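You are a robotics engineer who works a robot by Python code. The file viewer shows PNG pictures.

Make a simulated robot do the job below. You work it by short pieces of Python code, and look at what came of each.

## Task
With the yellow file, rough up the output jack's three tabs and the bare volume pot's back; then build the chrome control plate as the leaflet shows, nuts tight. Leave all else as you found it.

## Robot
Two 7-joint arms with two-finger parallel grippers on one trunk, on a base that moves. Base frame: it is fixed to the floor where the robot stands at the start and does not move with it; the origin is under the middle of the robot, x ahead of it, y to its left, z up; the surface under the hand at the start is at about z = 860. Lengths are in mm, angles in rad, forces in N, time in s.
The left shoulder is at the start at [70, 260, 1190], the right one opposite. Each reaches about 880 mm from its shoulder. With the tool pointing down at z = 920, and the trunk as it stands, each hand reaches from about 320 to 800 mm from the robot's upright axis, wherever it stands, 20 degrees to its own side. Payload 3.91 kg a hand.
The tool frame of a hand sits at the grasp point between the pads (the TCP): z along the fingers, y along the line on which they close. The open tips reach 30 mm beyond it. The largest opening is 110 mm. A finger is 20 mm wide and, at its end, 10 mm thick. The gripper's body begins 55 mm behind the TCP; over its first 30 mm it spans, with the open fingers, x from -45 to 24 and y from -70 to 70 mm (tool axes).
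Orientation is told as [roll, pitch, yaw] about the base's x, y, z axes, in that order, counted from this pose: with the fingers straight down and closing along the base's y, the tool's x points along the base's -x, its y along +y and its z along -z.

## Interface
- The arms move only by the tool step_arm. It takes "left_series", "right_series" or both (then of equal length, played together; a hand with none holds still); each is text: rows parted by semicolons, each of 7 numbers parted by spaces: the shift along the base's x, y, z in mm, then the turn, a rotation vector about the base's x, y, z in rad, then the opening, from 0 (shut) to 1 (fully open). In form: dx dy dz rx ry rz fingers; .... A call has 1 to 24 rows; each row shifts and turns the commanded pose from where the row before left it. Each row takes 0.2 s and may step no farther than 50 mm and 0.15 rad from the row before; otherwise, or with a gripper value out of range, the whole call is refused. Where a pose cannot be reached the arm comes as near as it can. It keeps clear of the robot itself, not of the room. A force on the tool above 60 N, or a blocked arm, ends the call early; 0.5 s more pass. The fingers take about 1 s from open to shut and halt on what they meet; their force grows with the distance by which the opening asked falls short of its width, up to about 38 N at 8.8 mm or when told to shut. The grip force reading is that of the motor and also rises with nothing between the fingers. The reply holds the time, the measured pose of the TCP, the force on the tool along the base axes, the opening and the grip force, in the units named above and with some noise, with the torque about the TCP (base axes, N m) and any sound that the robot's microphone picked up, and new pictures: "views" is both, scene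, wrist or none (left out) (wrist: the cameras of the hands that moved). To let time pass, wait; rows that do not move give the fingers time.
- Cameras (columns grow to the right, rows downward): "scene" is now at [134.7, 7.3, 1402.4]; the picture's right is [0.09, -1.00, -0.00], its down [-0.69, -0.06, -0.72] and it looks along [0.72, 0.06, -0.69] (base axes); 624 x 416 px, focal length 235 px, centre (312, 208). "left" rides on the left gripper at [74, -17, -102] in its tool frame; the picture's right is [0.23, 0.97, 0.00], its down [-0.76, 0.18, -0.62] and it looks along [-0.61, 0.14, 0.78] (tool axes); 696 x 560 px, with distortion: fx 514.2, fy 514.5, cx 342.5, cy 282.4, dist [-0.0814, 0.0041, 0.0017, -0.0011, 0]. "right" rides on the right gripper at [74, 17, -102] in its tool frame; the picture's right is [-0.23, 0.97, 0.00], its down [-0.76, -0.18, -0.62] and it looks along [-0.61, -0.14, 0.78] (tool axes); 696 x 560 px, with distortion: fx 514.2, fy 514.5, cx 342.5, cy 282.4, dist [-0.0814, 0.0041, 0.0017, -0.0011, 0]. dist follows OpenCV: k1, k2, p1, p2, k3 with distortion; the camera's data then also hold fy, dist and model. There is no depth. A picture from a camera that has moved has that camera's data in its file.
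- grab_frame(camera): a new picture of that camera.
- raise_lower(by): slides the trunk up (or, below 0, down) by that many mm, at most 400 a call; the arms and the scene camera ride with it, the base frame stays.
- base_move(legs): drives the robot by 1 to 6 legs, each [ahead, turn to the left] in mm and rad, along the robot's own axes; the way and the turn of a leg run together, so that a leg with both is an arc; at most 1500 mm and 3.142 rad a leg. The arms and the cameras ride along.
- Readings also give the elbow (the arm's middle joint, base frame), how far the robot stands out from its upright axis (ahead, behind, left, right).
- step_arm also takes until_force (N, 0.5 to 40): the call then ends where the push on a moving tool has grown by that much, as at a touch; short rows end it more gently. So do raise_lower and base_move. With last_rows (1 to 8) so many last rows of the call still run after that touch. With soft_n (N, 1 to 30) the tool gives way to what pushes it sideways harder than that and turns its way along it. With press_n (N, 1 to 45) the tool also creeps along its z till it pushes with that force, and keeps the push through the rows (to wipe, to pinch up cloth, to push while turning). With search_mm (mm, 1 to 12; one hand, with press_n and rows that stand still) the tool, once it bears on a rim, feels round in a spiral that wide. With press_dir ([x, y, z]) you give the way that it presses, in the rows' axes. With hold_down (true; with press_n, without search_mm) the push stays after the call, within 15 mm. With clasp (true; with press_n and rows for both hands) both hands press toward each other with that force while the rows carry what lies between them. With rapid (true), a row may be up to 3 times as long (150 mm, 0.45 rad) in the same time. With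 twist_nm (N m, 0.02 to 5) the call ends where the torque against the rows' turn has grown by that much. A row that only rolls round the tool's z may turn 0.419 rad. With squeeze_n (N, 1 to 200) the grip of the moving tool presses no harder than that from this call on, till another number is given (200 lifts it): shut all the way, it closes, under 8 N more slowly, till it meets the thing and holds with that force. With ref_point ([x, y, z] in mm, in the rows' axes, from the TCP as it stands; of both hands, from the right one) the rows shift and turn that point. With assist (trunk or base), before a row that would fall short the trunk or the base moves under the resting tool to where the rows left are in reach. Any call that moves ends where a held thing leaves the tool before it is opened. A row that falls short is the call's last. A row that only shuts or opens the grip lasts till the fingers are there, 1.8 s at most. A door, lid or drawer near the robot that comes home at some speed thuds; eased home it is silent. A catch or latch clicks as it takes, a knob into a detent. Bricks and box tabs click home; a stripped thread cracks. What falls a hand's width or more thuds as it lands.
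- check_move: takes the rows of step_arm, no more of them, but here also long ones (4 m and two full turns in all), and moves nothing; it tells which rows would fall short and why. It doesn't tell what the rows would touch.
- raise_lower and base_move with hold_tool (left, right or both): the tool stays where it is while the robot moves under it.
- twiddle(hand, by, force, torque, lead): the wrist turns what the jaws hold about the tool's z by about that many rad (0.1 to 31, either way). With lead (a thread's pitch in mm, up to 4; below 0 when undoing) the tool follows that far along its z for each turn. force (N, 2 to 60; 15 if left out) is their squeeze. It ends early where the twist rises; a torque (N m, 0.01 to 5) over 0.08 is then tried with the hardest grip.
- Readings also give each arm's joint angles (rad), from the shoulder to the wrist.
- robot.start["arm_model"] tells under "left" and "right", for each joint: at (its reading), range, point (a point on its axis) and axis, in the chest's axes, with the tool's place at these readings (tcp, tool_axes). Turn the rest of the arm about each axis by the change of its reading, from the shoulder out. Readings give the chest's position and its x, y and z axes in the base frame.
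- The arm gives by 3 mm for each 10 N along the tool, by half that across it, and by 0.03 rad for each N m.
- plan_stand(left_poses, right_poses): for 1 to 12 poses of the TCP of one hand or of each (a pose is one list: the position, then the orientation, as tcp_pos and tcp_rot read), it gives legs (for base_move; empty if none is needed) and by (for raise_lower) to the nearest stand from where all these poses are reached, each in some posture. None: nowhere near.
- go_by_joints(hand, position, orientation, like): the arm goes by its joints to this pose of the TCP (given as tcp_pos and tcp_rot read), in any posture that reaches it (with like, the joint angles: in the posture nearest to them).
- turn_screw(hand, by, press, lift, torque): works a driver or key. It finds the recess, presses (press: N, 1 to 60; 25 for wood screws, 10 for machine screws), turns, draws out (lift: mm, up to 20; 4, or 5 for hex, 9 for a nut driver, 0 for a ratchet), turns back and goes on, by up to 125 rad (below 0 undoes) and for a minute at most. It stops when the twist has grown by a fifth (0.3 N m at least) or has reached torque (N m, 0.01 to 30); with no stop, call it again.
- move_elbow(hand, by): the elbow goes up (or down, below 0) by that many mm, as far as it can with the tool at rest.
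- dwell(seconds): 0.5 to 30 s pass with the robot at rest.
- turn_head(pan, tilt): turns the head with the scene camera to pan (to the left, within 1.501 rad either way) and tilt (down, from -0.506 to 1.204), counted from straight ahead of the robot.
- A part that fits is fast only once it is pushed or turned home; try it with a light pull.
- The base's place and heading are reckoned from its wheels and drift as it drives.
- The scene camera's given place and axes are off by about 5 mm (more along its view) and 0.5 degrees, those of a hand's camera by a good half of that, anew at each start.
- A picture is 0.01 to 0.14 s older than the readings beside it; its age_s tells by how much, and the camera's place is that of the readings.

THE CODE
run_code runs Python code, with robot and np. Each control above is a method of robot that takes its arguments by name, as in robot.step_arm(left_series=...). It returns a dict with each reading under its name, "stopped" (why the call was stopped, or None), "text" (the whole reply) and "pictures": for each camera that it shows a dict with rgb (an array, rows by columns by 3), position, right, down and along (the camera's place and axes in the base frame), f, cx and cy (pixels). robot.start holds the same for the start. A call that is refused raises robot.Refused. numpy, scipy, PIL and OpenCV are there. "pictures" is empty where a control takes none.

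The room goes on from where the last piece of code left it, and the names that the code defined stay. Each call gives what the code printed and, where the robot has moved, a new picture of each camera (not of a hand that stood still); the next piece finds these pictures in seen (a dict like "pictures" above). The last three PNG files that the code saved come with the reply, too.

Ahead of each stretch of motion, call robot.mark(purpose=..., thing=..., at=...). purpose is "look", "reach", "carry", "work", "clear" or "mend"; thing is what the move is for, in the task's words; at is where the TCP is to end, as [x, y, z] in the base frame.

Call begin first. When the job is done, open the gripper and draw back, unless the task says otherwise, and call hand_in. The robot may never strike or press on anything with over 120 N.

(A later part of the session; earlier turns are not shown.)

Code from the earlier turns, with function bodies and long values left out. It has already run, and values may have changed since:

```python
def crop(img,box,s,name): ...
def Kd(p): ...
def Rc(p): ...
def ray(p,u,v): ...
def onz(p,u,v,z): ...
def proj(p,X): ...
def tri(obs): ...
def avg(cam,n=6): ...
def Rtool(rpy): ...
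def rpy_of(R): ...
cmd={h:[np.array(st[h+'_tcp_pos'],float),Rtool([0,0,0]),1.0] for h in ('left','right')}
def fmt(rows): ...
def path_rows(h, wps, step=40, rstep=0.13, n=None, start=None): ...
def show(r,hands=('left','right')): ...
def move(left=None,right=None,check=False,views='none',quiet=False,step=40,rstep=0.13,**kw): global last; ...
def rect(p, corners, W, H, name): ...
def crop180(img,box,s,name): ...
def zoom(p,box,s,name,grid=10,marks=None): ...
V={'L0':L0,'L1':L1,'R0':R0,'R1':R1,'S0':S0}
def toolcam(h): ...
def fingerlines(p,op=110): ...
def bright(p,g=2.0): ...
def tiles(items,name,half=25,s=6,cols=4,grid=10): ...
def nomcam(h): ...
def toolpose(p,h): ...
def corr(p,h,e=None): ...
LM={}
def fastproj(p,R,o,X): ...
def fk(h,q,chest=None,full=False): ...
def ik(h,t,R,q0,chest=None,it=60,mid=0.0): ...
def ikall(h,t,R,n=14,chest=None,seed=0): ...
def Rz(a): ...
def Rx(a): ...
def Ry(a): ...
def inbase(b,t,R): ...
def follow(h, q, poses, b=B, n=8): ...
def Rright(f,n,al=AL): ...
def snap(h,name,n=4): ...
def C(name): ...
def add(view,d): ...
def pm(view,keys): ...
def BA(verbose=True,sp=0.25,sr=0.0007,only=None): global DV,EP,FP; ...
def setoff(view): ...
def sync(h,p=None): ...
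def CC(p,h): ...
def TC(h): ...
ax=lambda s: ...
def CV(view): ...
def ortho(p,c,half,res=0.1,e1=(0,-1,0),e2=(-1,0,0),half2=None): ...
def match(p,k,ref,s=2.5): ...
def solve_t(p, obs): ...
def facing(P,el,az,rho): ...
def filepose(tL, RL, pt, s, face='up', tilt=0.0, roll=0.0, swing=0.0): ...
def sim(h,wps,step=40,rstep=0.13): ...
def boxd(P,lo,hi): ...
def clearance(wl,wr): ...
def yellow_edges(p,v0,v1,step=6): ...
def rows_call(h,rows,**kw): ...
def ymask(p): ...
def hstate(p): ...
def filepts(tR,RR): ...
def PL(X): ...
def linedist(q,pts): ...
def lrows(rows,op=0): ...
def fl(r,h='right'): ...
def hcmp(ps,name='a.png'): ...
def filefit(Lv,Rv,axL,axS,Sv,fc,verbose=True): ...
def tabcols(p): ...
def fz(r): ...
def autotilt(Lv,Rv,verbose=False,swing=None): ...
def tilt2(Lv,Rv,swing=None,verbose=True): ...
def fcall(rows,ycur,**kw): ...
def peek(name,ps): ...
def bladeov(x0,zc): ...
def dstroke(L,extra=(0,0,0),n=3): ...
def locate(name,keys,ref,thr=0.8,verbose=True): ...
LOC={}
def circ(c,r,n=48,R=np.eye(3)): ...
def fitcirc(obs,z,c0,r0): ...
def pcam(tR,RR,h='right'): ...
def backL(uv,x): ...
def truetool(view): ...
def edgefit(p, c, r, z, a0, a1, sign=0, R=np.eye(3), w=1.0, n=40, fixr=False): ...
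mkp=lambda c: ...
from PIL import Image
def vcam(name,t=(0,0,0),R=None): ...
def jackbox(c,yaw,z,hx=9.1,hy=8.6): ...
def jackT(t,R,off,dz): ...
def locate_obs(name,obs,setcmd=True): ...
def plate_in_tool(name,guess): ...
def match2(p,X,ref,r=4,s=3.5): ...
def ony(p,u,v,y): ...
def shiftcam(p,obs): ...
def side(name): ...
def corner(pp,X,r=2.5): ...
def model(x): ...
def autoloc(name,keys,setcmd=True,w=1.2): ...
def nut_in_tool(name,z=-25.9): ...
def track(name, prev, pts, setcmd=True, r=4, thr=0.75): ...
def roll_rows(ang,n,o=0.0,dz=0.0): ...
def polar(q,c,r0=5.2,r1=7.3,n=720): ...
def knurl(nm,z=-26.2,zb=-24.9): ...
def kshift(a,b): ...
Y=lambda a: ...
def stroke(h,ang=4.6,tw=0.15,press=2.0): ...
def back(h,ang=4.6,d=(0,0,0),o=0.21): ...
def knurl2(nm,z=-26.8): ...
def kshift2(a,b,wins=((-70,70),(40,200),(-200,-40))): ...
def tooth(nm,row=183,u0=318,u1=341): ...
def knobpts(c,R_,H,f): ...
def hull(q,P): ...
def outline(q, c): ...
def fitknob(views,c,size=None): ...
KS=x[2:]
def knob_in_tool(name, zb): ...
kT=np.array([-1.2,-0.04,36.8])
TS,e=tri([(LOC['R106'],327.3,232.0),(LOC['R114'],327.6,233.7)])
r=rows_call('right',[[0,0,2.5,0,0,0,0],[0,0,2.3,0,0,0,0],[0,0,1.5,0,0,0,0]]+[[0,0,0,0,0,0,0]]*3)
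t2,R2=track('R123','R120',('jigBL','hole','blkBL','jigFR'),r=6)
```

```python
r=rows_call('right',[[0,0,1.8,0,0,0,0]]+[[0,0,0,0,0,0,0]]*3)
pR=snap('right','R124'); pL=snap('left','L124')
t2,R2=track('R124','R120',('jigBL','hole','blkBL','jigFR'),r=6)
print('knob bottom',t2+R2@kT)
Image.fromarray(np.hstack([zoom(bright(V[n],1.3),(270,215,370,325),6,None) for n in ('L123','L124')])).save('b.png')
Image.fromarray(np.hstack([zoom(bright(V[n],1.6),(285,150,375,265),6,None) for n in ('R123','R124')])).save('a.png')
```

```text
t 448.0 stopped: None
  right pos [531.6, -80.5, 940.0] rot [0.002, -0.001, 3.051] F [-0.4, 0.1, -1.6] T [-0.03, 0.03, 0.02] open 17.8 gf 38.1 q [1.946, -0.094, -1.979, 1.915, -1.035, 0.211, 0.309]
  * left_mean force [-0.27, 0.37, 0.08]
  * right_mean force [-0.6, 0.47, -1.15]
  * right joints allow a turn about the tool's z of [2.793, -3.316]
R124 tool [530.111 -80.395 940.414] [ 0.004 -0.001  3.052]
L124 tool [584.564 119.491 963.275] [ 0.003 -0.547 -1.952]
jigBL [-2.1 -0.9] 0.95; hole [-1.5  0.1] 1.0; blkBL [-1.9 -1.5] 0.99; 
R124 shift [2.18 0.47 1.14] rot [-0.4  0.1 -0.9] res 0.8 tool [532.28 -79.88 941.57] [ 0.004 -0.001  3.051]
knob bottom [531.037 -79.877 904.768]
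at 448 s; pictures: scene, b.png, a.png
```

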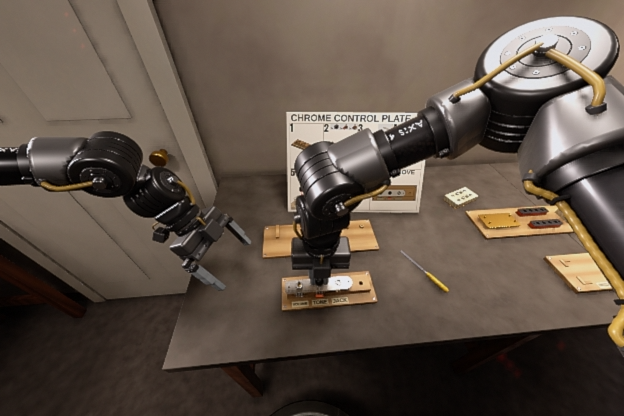

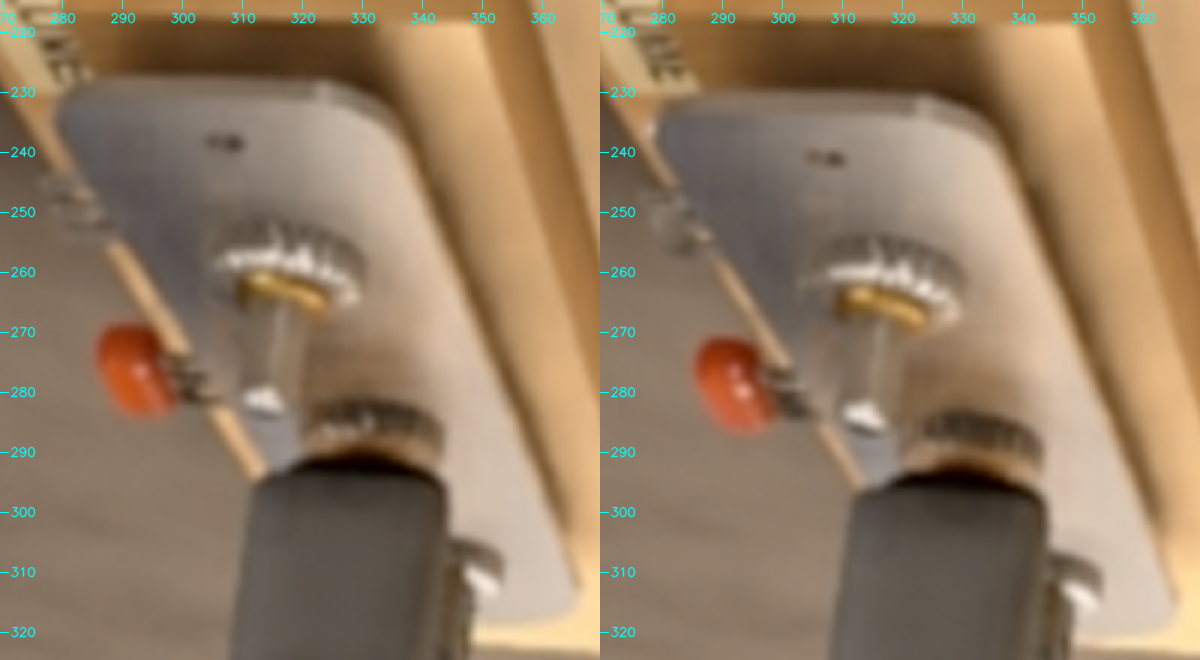

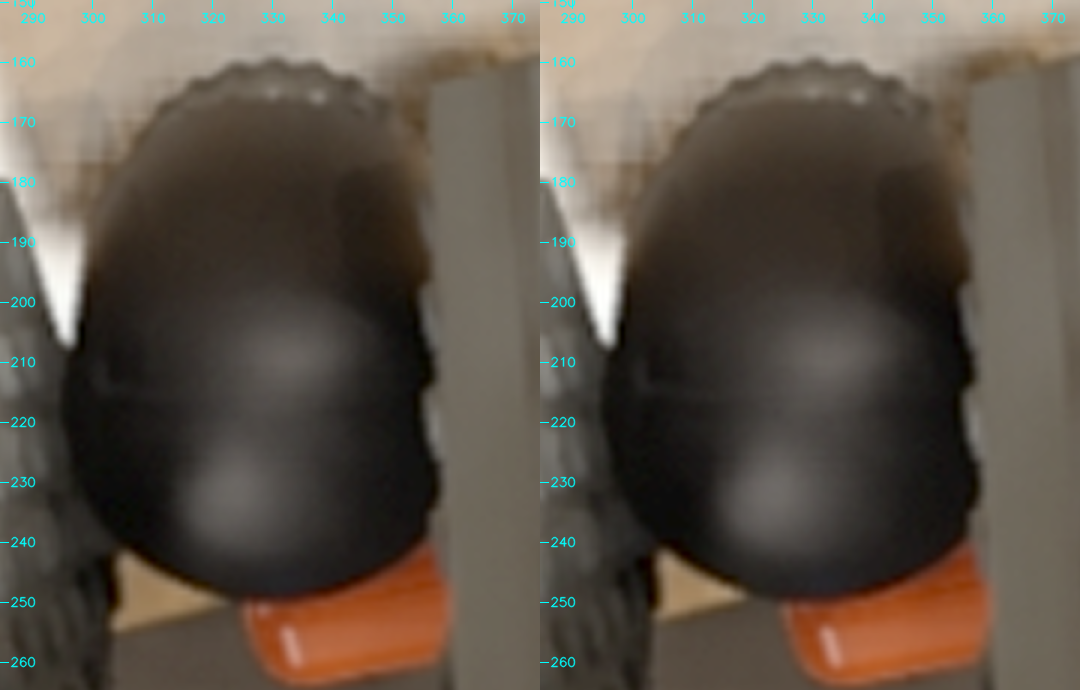

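```python
k1=fitknob(['L63','L64','L66','L67'],(660.5,-159.3),KS)
r=rows_call('right',[[0,-0.1,-1.4,0,0,0,0],[0,0,-1.3,0,0,0,0],[0,0,0,0,0,0,0],[0,0,0,0,0,0,0]])
robot.mark(purpose='clear',thing='knob on the tone pot',at=[532,-80,960])
cmd['right']=[np.array([532.1,-80.1,939.4]),Rtool([0.002,-0.001,3.051]),0.0]
r=move(right=[(None,None,0.25)],quiet=True)
RK=Y(2.9)
robot.mark(purpose='reach',thing='second knob',at=[k1[0],k1[1],925])
r=move(right=[([532.1,-80.1,960],None,0.26,2),([560,-98,962],Y(3.0),0.27,1),([648,-151,948],RK,0.27),([k1[0],k1[1],936],RK,0.27,1),([k1[0],k1[1],925],RK,0.27,1),(None,None,None,2)],rstep=0.145)
pR=snap('right','R125'); pL=snap('left','L125')
zoom(bright(pL,1.2),(270,220,390,340),8,'b.png')
p=C('R125'); ks=('pbFR','pegA','pegB','pegC')
tiles([(p,proj(p,LM[k])[0],[proj(p,LM[k])]) for k in ks],'a.png',half=18,s=8,cols=4)
for k in ks: print(k,proj(p,LM[k]))
```

```text
[ 660.05 -159.3 ] 0.53
t 448.9 stopped: None
  right pos [530.7, -80.7, 939.5] rot [0.002, 0.002, 3.05] F [1.6, 1.6, 1.9] T [0.07, -0.1, -0.02] open 17.8 gf 38.1 q [1.943, -0.091, -1.981, 1.92, -1.033, 0.202, 0.311]
  * left_mean force [-0.54, -0.26, 0.06]
  * right_mean force [1.1, 1.32, 1.17]
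  * right joints allow a turn about the tool's z of [2.793, -3.316]
t 452.2 stopped: None
  right pos [660.2, -157.4, 924.6] rot [0.0, 0.001, 2.907] F [0.0, -0.1, 0.7] T [0.01, 0.01, 0.0] open 29.7 gf 0.1 q [1.881, -0.016, -2.147, 1.475, -1.018, 0.361, -0.031]
  * left_mean force [-0.08, 0.0, 0.1]
  * right_mean force [0.08, -0.04, -0.36]
  * right joints allow a turn about the tool's z of [3.142, -3.142]
R125 tool [ 658.955 -158.865  924.398] [0.001 0.001 2.907]
L125 tool [584.575 119.392 963.266] [ 0.003 -0.547 -1.952]
pbFR [[648.011  92.487]]
pegA [[173.838  21.1  ]]
pegB [[332.691 -67.647]]
pegC [[ 517.675 -160.666]]
at 452 s; pictures: scene, right, b.png, a.png
```

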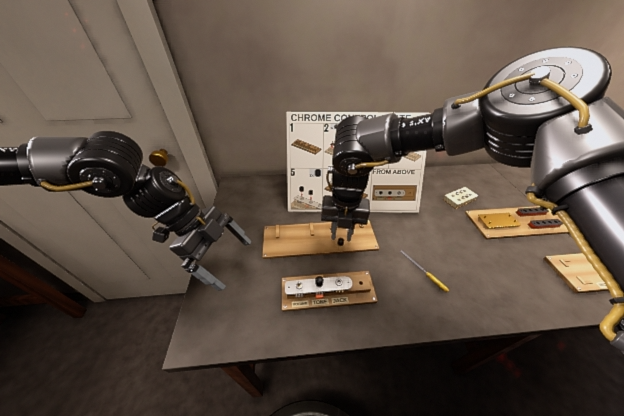

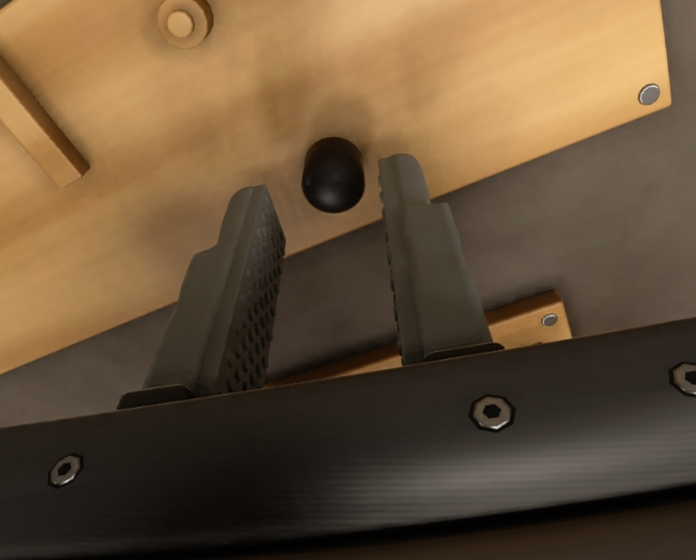

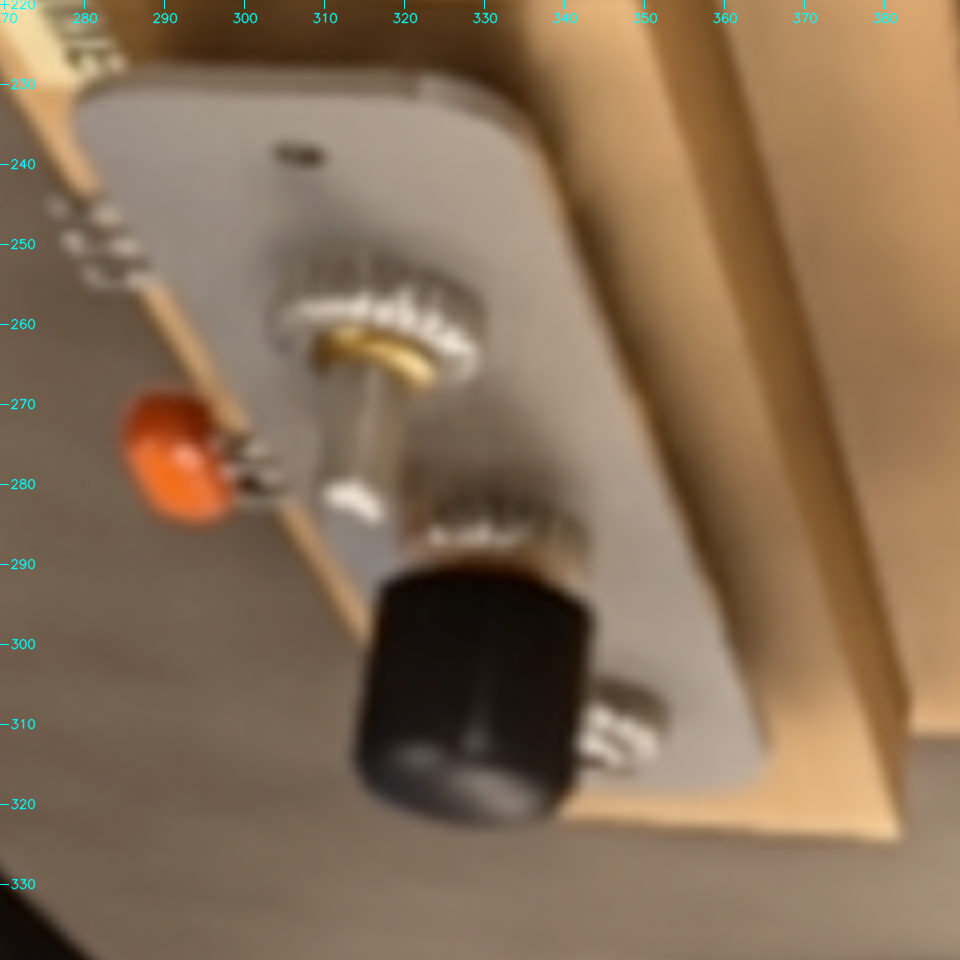

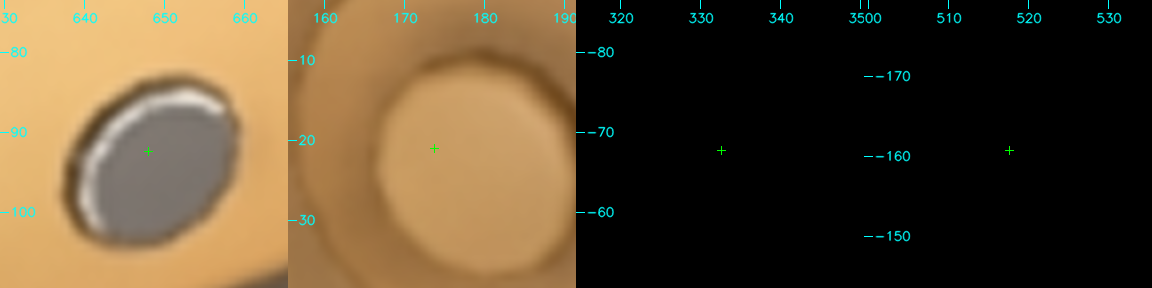

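```python
t2,R2=locate_obs('R125',{'pbFR':(649.3,94.6),'pegA':(179.3,23.9),'jigBR':(549.2,320.3)})
kk=fitknob(['R125'],k1,KS); d=kk-(t2+R2@[0,0,27])[:2]; print(d)
robot.mark(purpose='reach',thing='second knob',at=[kk[0],kk[1],906.5])
rows=[[0.55*d[0]/3,0.55*d[1]/3,(906.6-t2[2])/3,0,0,0,0.27]]*3+[[0,0,0,0,0,0,0.27]]*2
r=rows_call('right',rows)
pR=snap('right','R126')
t2,R2=track('R126','R125',('pbFR','pegA'),r=5)
print('axis',t2+R2@[0,0,27],'knob',fitknob(['R126'],k1,KS))
```

```text
R125 shift [1.25 0.55 0.55] rot [-0.3 -1.1  0.3] res 1.2 tool [ 660.14 -158.3   924.96] [0.001 0.002 2.907]
[ 659.98 -159.1 ] 0.29
[-0.211 -0.769]
t 453.3 stopped: None
  right pos [660.0, -160.2, 904.7] rot [0.0, 0.001, 2.907] F [-1.0, 0.2, -0.1] T [-0.02, 0.0, 0.01] open 29.7 gf 0.0 q [1.845, -0.019, -2.159, 1.464, -1.004, 0.33, -0.037]
  * left_mean force [-0.1, 0.2, 0.0]
  * right_mean force [0.53, -0.35, -0.36]
  * right joints allow a turn about the tool's z of [3.142, -3.142]
R126 tool [ 659.013 -159.708  904.412] [-0.001  0.003  2.908]
pbFR [0.2 0.8] 0.84; pegA [-0.6 -0.6] 0.79; 
R126 shift [ 0.7  -0.07  1.51] rot [ 0.  -0.1  0.6] res 0.1 tool [ 659.69 -159.79  905.92] [-0.001  0.003  2.908]
[ 659.72 -159.15] 0.43
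axis [ 659.768 -159.789  878.925] knob [ 659.719 -159.148]
at 453 s; pictures: scene, right
```

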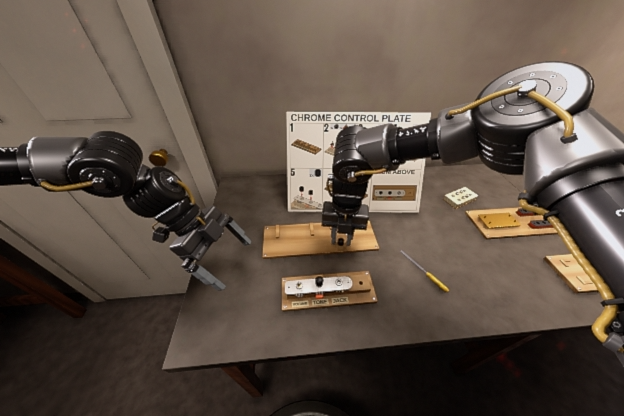

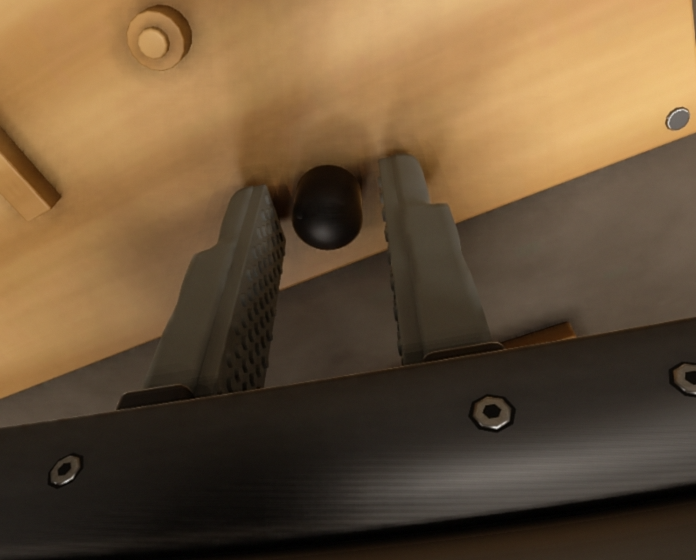

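```python
r=rows_call('right',[[0,0,0,0,0,0,0.0]])
pR=snap('right','R127')
t2,R2=track('R127','R126',('pbFR','pegA'),r=5); cmd['right'][2]=0.0
zb=t2[2]-870; q,ck,U=knob_in_tool('R127',zb); print(zb)
zoom(bright(q,1.8),(280,155,380,265),7,'a.png',marks=[np.vstack([U,U[:1]])])
```

```text
t 454.1 stopped: None
  right pos [659.2, -160.2, 905.8] rot [0.001, 0.002, 2.901] F [0.9, 0.6, 2.4] T [0.0, 0.03, -0.02] open 17.9 gf 38.3 q [1.847, -0.019, -2.159, 1.464, -1.005, 0.332, -0.033]
  * left_mean force [-0.34, -0.32, 0.04]
  * right_mean force [0.27, -0.15, 0.37]
  * right joints allow a turn about the tool's z of [3.142, -3.142]
R127 tool [ 657.929 -158.865  904.584] [-0.     0.002  2.901]
pbFR [-0.8  2.3] 0.94; pegA [-1.8  0.2] 0.99; 
R127 shift [ 2.02 -1.22  2.18] rot [ 0.1 -0.2  1.9] res 0.2 tool [ 659.86 -160.13  906.77] [-0.     0.002  2.903]
knob in hand [-0.48  0.02] 23 0.23
36.768531412541506
at 454 s; pictures: scene, right, a.png
```

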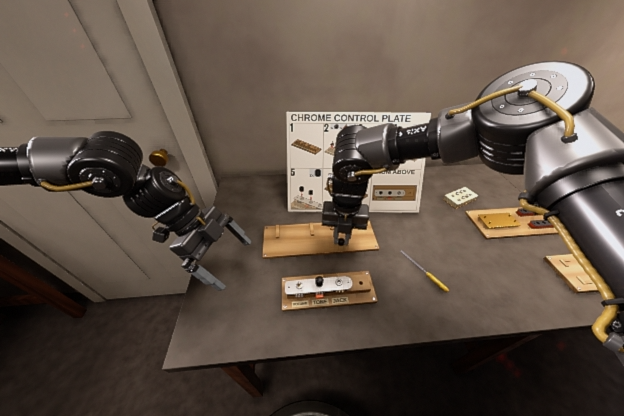

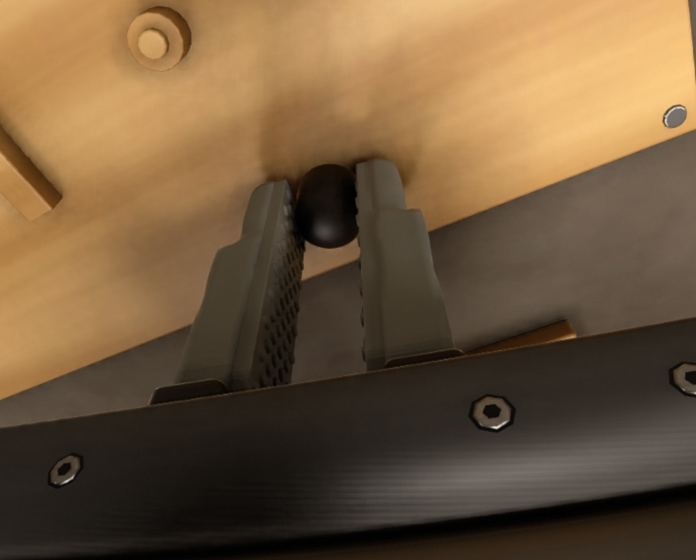

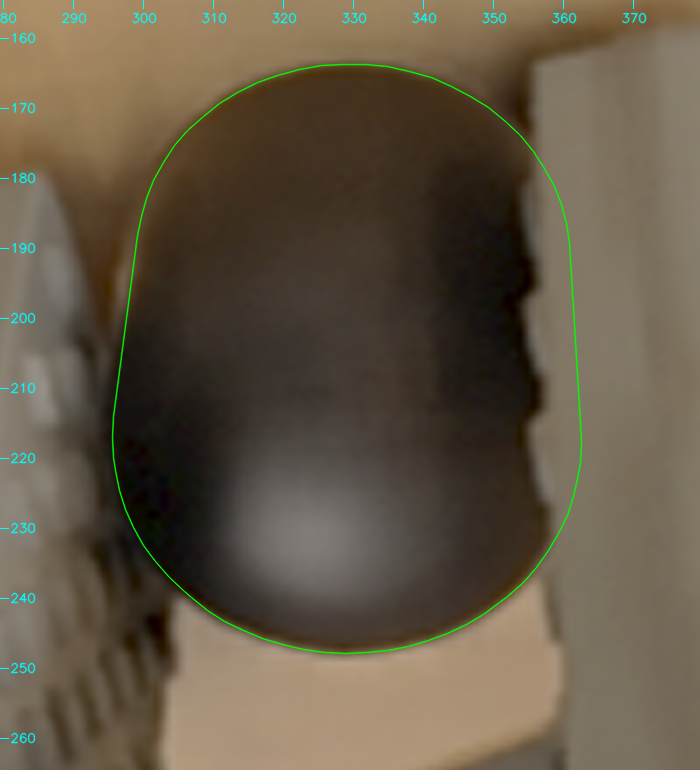

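```python
kT=np.array([-0.5,-0.02,36.7]); RS0=Y(3.05)
VS=np.array([531.6,-33.9,912.8]); tgt=VS-RS0@kT
robot.mark(purpose='carry',thing='second knob',at=[tgt[0],tgt[1],939.8])
r=move(right=[([659.5,-159.5,926],None,None,2),([640,-137,955],Y(2.95),None,1),([552,-44,965],RS0,None,4),([tgt[0],tgt[1],961],RS0,None,1),([tgt[0],tgt[1],953],RS0,None,2),(None,None,None,2)])
pR=snap('right','R128'); pL=snap('left','L128')
LM['jackB']=np.r_[edgefit(LOC['R120'],[529.8,-126,902],3.1,902,0,360,w=0.8)[0],902]
p=C('R128'); ks=('jigBL','blkBL','jigFL','jackB')
tiles([(p,proj(p,LM[k])[0],[proj(p,LM[k])]) for k in ks],'a.png',half=18,s=8,cols=4)
for k in ks: print(k,proj(p,LM[k]),match2(p,LM[k],LOC['R120'],r=5))
zoom(bright(pL,1.5),(275,240,355,320),9,'b.png')
```

```text
t 456.8 stopped: None
  right pos [531.6, -34.7, 951.2] rot [0.001, 0.001, 3.048] F [-0.3, 0.1, 0.1] T [0.02, 0.02, 0.0] open 17.9 gf 37.6 q [1.957, -0.197, -1.936, 1.819, -1.054, 0.264, 0.339]
  * left_mean force [0.16, 0.11, 0.15]
  * right_mean force [-0.03, -0.71, -0.21]
  * right joints allow a turn about the tool's z of [2.618, -3.142]
R128 tool [530.257 -33.925 951.591] [ 0.001 -0.002  3.049]
L128 tool [584.349 119.588 963.191] [ 0.003 -0.547 -1.952]
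jigBL [[202.533  68.985]] (array([-1.8,  0.1,  0. ]), np.float32(0.6421448))
blkBL [[222.095 110.096]] (array([-1.8,  3.5,  0. ]), np.float32(0.8084982))
jigFL [[274.043 226.255]] (array([-3.1, -0.6,  0. ]), np.float32(0.5802218))
jackB [[632.462  82.645]] (array([-2. ,  0.3,  0. ]), np.float32(0.9098181))
at 457 s; pictures: scene, right, a.png, b.png
```

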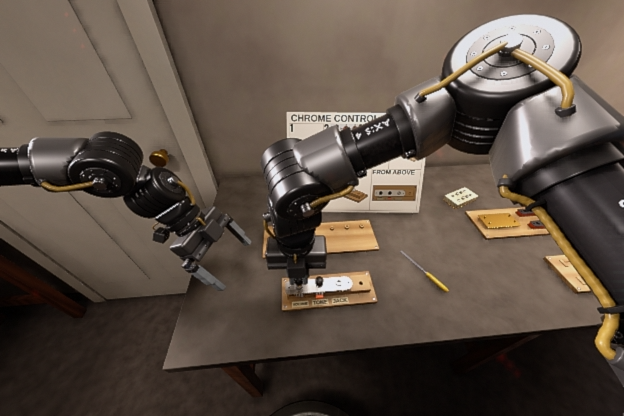

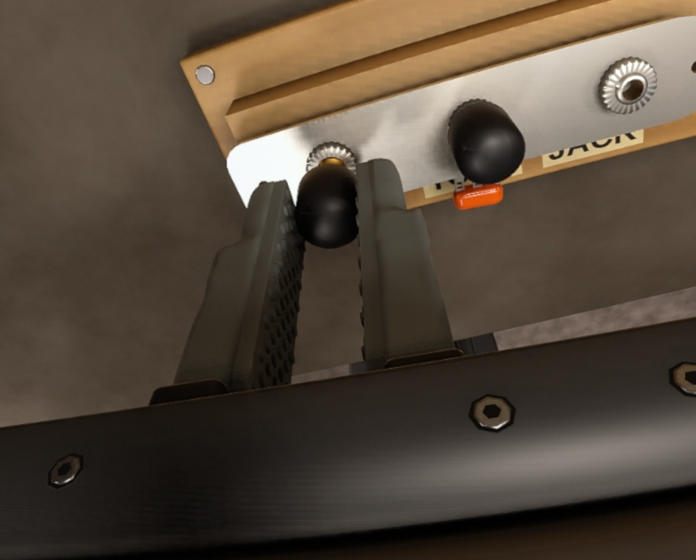

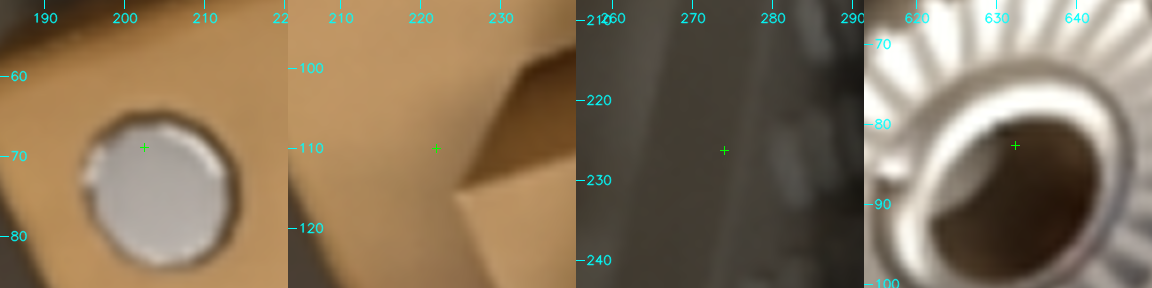

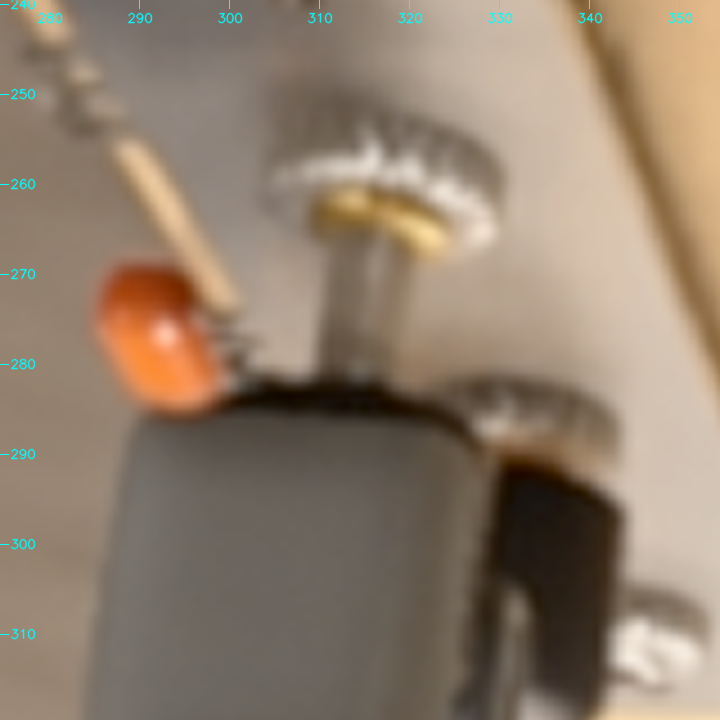

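```python
t2,R2=locate_obs('R128',{'jigBL':(204.7,74.5),'blkBL':(224.0,115.6),'jackB':(632.3,89.2)})
q,ck,U=knob_in_tool('R128',36.7)
kb=t2+R2@kT; print('knob bottom',kb)
q=LOC['R128']
print('bushing here',edgefit(q,[VS[0],VS[1],901.5],4.7,901.5,-60,60,w=0.8,fixr=True),'tone bushing in R120',edgefit(LOC['R120'],[TS[0],TS[1],901.5],4.7,901.5,-60,60,w=0.8,fixr=True))
zoom(bright(q,1.3),(290,130,375,260),7,'a.png',marks=[proj(q,circ([VS[0],VS[1],901.5],4.7)),proj(q,circ([VS[0],VS[1],900.5],7.6)),proj(q,circ(kb,9.05))])
```

```text
R128 shift [ 1.86 -0.15 -0.17] rot [ 0.2 -0.1  0.2] res 0.1 tool [532.11 -34.09 951.42] [ 0.001 -0.002  3.049]
knob in hand [-0.41  0.02] 22 0.3
knob bottom [531.559 -34.05  914.725]
bushing here (array([532.011, -34.48 ]), 4.7, np.float64(0.03654717741146518)) tone bushing in R120 (array([530.906, -79.995]), 4.7, np.float64(0.09341264101125324))
at 457 s; pictures: a.png
```

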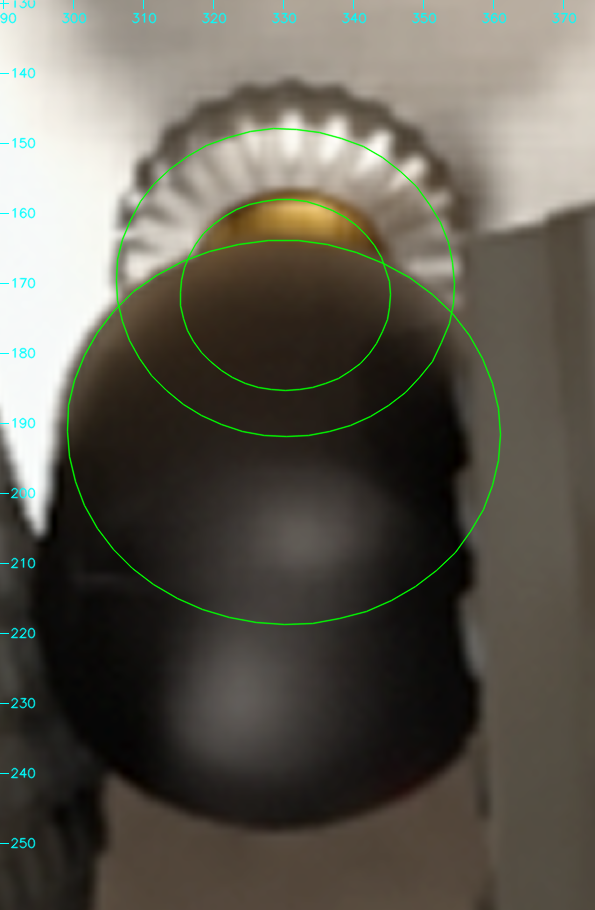

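```python
rows=[[0.3,-0.2,-0.8,0,0,0,0]]+[[0,0,-0.8,0,0,0,0]]*17
r=rows_call('right',rows,until_force=5)
pR=snap('right','R129'); pL=snap('left','L129')
t2,R2=track('R129','R128',('jigBL','blkBL','jackB'),r=5)
print('knob bottom',t2+R2@kT)
zoom(bright(pL,1.5),(275,240,355,320),9,'b.png')
```

```text
t 459.3 stopped: stopped in row 10 (right hand): the force on the tool changed by as much as was asked; the commanded pose now lies on the row's line, as far along as the tool got
  right pos [532.7, -32.8, 946.6] rot [0.001, -0.001, 3.048] F [-0.5, -0.1, 1.1] T [-0.03, 0.04, -0.06] open 17.9 gf 37.9 q [1.948, -0.201, -1.941, 1.813, -1.054, 0.258, 0.335]
  * right joints allow a turn about the tool's z of [2.618, -3.142]
  * stopped in row 10 (right hand) the force on the tool changed by as much as was asked; the commanded pose now lies on the row's line, as far along as the tool got
R129 tool [530.515 -34.195 946.128] [ 0.001 -0.002  3.048]
L129 tool [584.355 119.394 963.275] [ 0.003 -0.547 -1.952]
jigBL [-1.7 -0.7] 0.98; blkBL [-1.6 -0.7] 0.99; jackB [-1.   0.5] 0.99; 
R129 shift [1.92 0.2  1.51] rot [-0.4 -0.1 -1.3] res 0.2 tool [532.45 -33.95 947.63] [ 0.002 -0.002  3.047]
knob bottom [531.873 -33.94  910.936]
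at 459 s; pictures: scene, right, b.png
```

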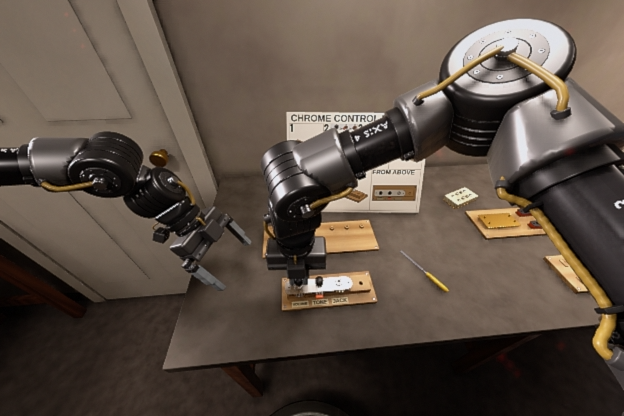

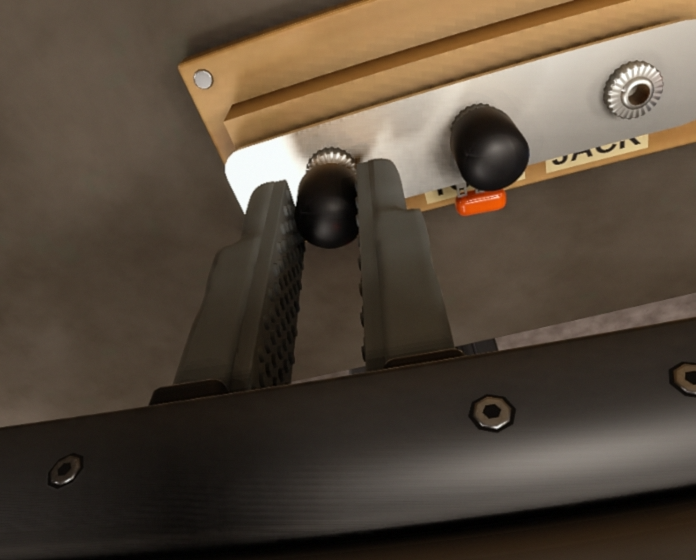

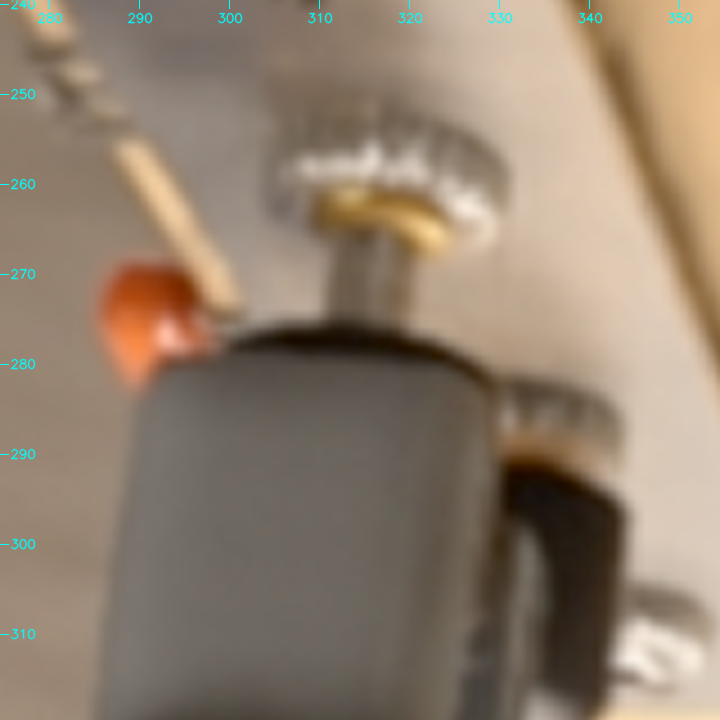

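```python
robot.mark(purpose='work',thing='knob on the volume pot',at=[532,-34,939.8])
r=rows_call('right',[[0,0,0,0,0,0,0]]*10,press_n=12)
pR=snap('right','R130'); pL=snap('left','L130')
t2,R2=track('R130','R128',('jigBL','blkBL','jackB'),r=5)
print('knob bottom',t2+R2@kT)
zoom(bright(pL,1.5),(275,240,355,320),9,'b.png')
Image.fromarray(np.hstack([zoom(bright(V[n],1.6),(285,140,375,265),6,None) for n in ('R129','R130')])).save('a.png')
```

```text
t 461.4 stopped: None
  right pos [530.8, -33.4, 938.6] rot [0.001, 0.003, 3.048] F [0.2, -0.8, 11.3] T [-0.06, 0.04, -0.03] open 17.9 gf 37.5 q [1.93, -0.206, -1.951, 1.81, -1.052, 0.239, 0.333]
  * left_mean force [-0.11, -0.01, -0.13]
  * right_mean force [-0.56, -0.69, 7.48]
  * right joints allow a turn about the tool's z of [2.618, -3.142]
  * heard snap
R130 tool [532.017 -34.262 938.757] [0.002 0.003 3.047]
L130 tool [583.813 118.841 963.197] [ 0.004 -0.547 -1.956]
jigBL [ 0.3 -0.4] 0.97; blkBL [ 0.3 -0.4] 0.99; jackB [0.5 0.1] 0.99; 
R130 shift [-0.17  0.19  0.58] rot [-0.1  0.  -0.2] res 0.1 tool [531.85 -34.06 939.34] [0.002 0.003 3.047]
knob bottom [531.448 -34.087 902.634]
at 461 s; pictures: scene, right, b.png, a.png
```

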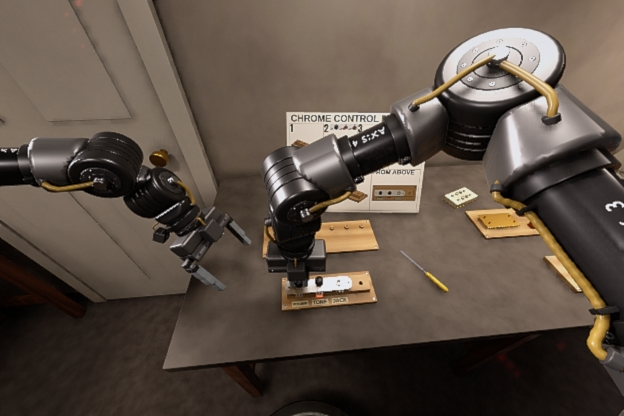

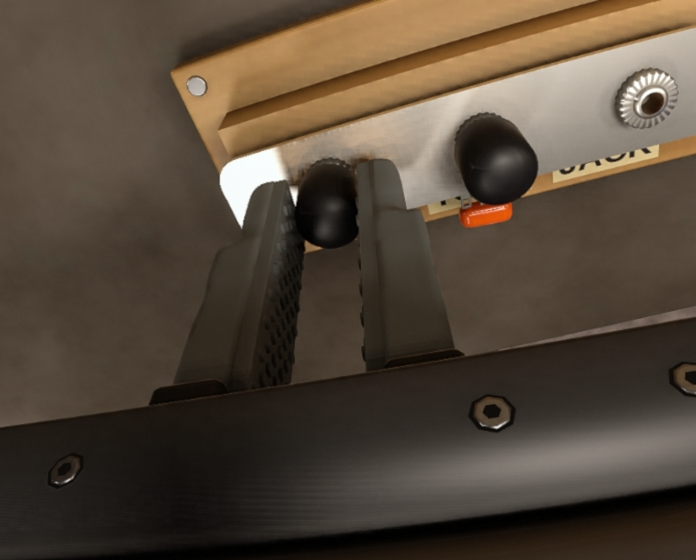

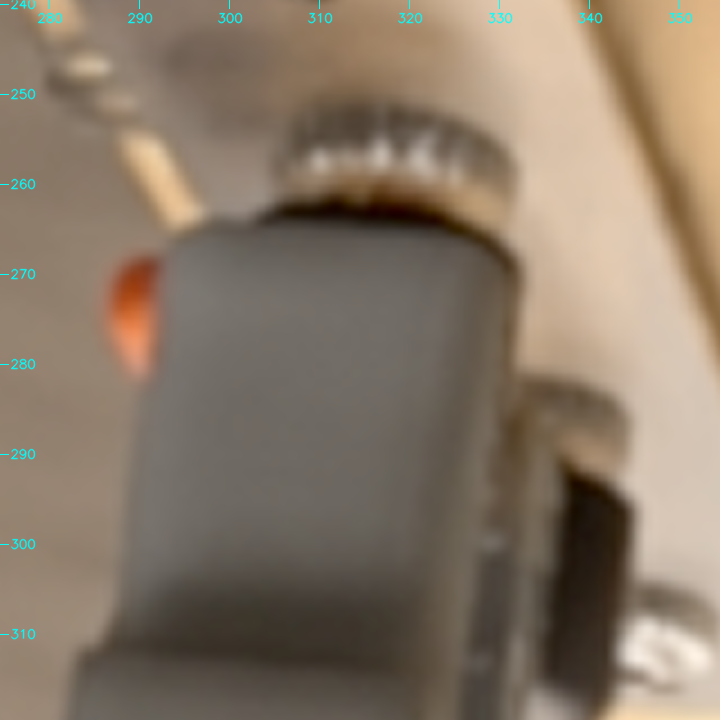

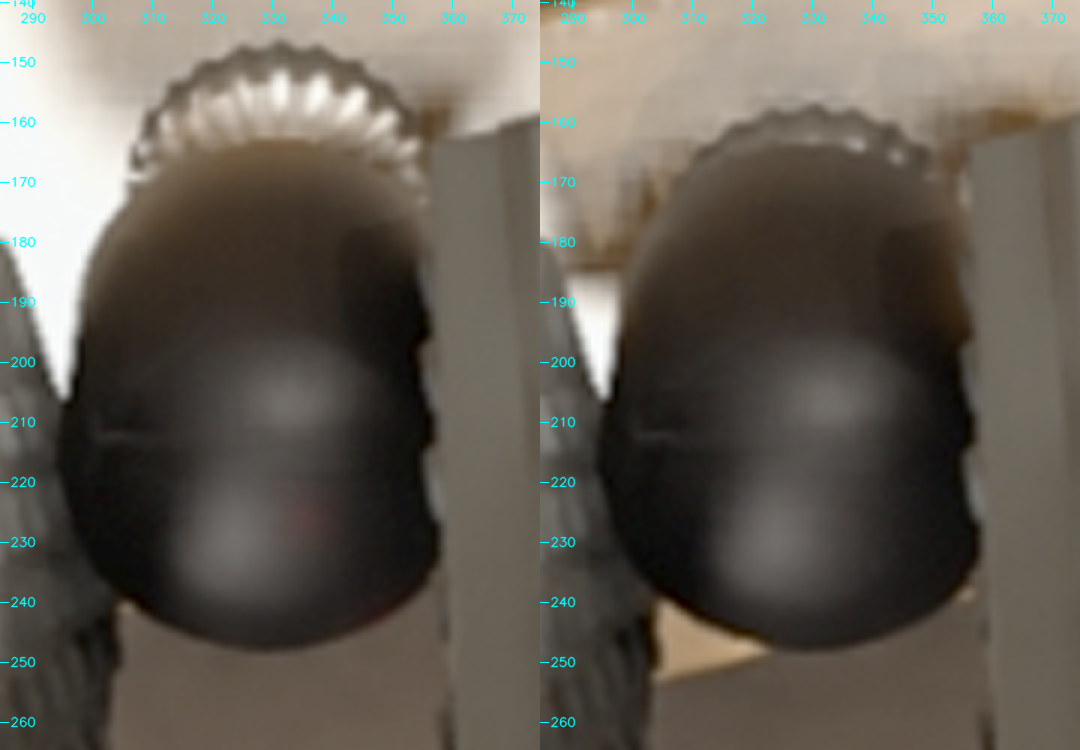

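```python
r=rows_call('right',[[0,0,2.3,0,0,0,0],[0,0,2.2,0,0,0,0],[0,0,1.5,0,0,0,0]]+[[0,0,0,0,0,0,0]]*3)
pR=snap('right','R131'); pL=snap('left','L131')
t2,R2=track('R131','R128',('jigBL','blkBL'),r=5)
print('knob bottom',t2+R2@kT)
Image.fromarray(np.hstack([zoom(bright(V[n],1.3),(270,215,370,325),6,None) for n in ('L129','L131')])).save('b.png')
Image.fromarray(np.hstack([zoom(bright(V[n],1.6),(285,140,375,265),6,None) for n in ('R130','R131')])).save('a.png')
```

```text
t 462.7 stopped: None
  right pos [532.7, -32.5, 940.5] rot [-0.001, -0.001, 3.048] F [-0.5, -0.4, -2.0] T [0.07, -0.01, -0.04] open 17.9 gf 38.0 q [1.932, -0.202, -1.946, 1.813, -1.052, 0.241, 0.335]
  * left_mean force [-0.37, -0.03, -0.03]
  * right_mean force [-0.47, -0.26, -1.19]
  * right joints allow a turn about the tool's z of [2.618, -3.142]
R131 tool [530.814 -33.709 940.154] [ 0.    -0.001  3.05 ]
L131 tool [585.207 119.636 964.85 ] [ 0.003 -0.549 -1.954]
jigBL [-1.3 -0. ] 0.97; blkBL [-1.3  0.1] 0.99; 
R131 shift [ 1.26 -0.   -0.14] rot [ 0.1 -0.   0.1] res 0.2 tool [532.07 -33.72 940.01] [-0.    -0.001  3.05 ]
knob bottom [531.549 -33.647 903.31 ]
at 463 s; pictures: scene, b.png, a.png
```

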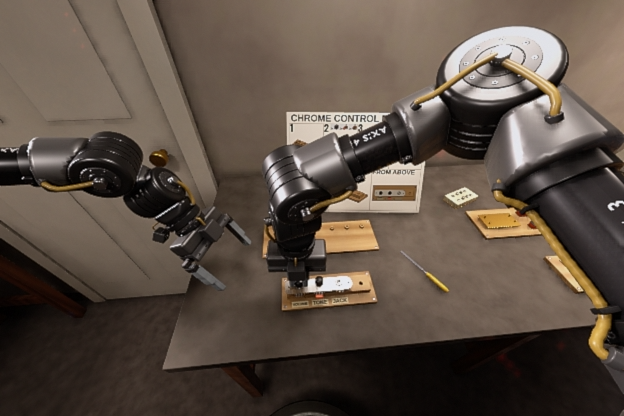

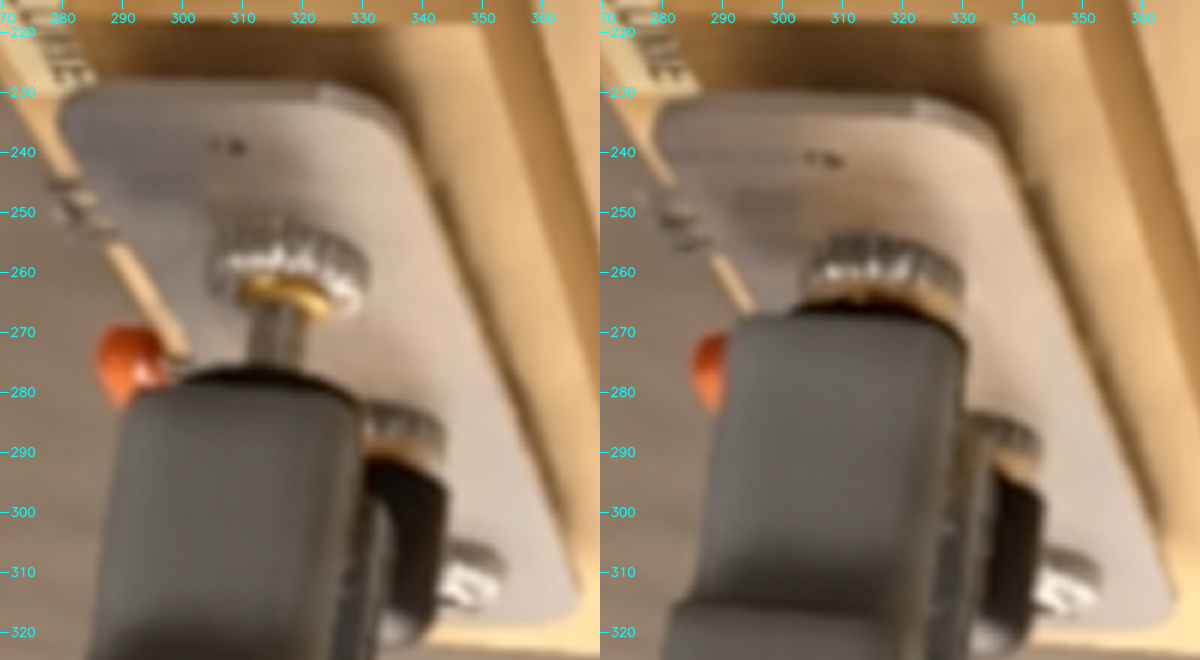

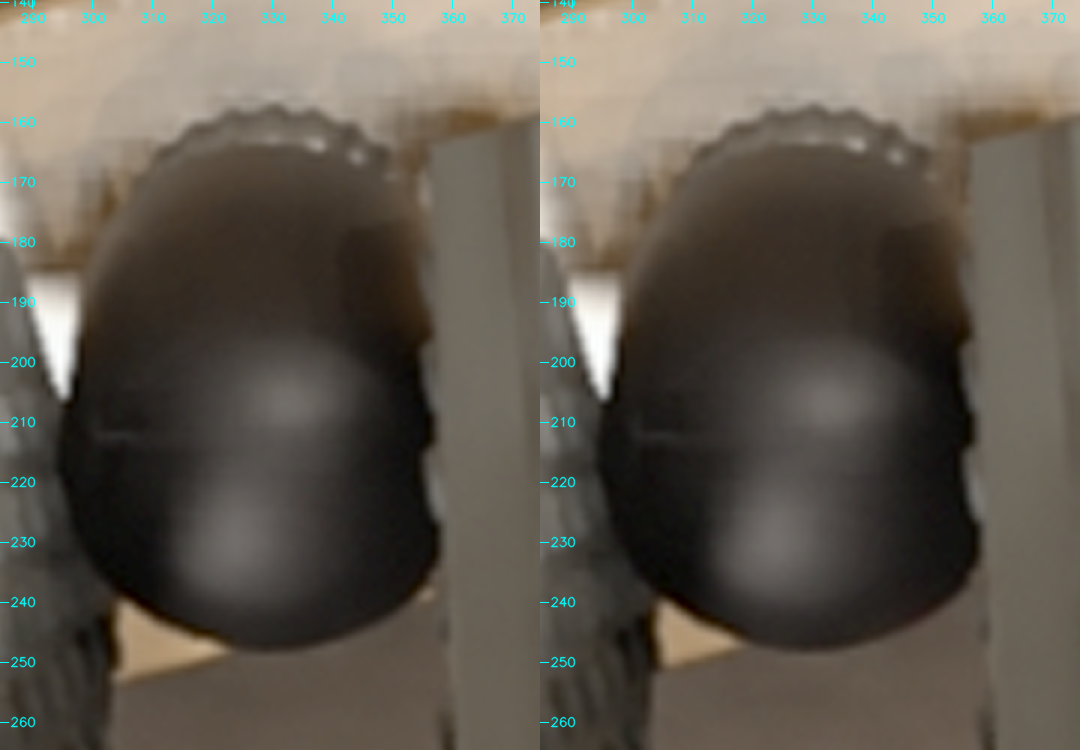

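```python
r=rows_call('right',[[0,-0.1,-1.3,0,0,0,0],[0,0,-1.2,0,0,0,0],[0,0,0,0,0,0,0],[0,0,0,0,0,0,0]])
robot.mark(purpose='clear',thing='knob on the volume pot',at=[570,-130,1050])
cmd['right']=[np.array([532.0,-33.9,939.0]),Rtool([0,0,3.049]),0.0]
r=move(right=[(None,None,0.24)],quiet=True)
r=move(right=[([532,-34,965],None,0.25,2),([540,-55,1000],None,0.55,2),([570,-130,1050],None,1.0,4),(None,None,None,2)])
pR=snap('right','R132'); pL=snap('left','L132'); pS=snap('scene','S132')
zoom(bright(pL,1.2),(235,155,415,340),5.5,'b.png')
uv=proj(C('R132'),[530,-90,895])[0]
zoom(pR,(uv[0]-190,uv[1]-110,uv[0]+230,uv[1]+130),2.8,'a.png',grid=0)
```

```text
t 463.6 stopped: None
  right pos [531.4, -34.4, 937.4] rot [0.001, 0.001, 3.048] F [-0.2, -0.3, 2.9] T [-0.03, 0.01, -0.02] open 17.9 gf 38.6 q [1.93, -0.204, -1.95, 1.812, -1.052, 0.239, 0.333]
  * left_mean force [0.09, -0.28, 0.31]
  * right_mean force [-0.4, -0.34, 1.76]
  * right joints allow a turn about the tool's z of [2.618, -3.142]
t 466.8 stopped: None
  right pos [569.8, -131.7, 1049.1] rot [-0.003, 0.004, 3.046] F [0.4, 0.0, -0.6] T [0.03, 0.01, -0.02] open 109.9 gf 0.0 q [2.138, 0.068, -1.913, 1.854, -1.121, 0.459, 0.119]
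  * left_mean force [-0.04, 0.25, 0.19]
  * right_mean force [0.13, -0.09, 0.41]
  * right joints allow a turn about the tool's z of [2.967, -3.316]
R132 tool [ 568.492 -130.489 1050.01 ] [-0.002  0.002  3.05 ]
L132 tool [584.995 119.641 964.743] [ 0.003 -0.549 -1.954]
at 467 s; pictures: scene, right, b.png, a.png
```

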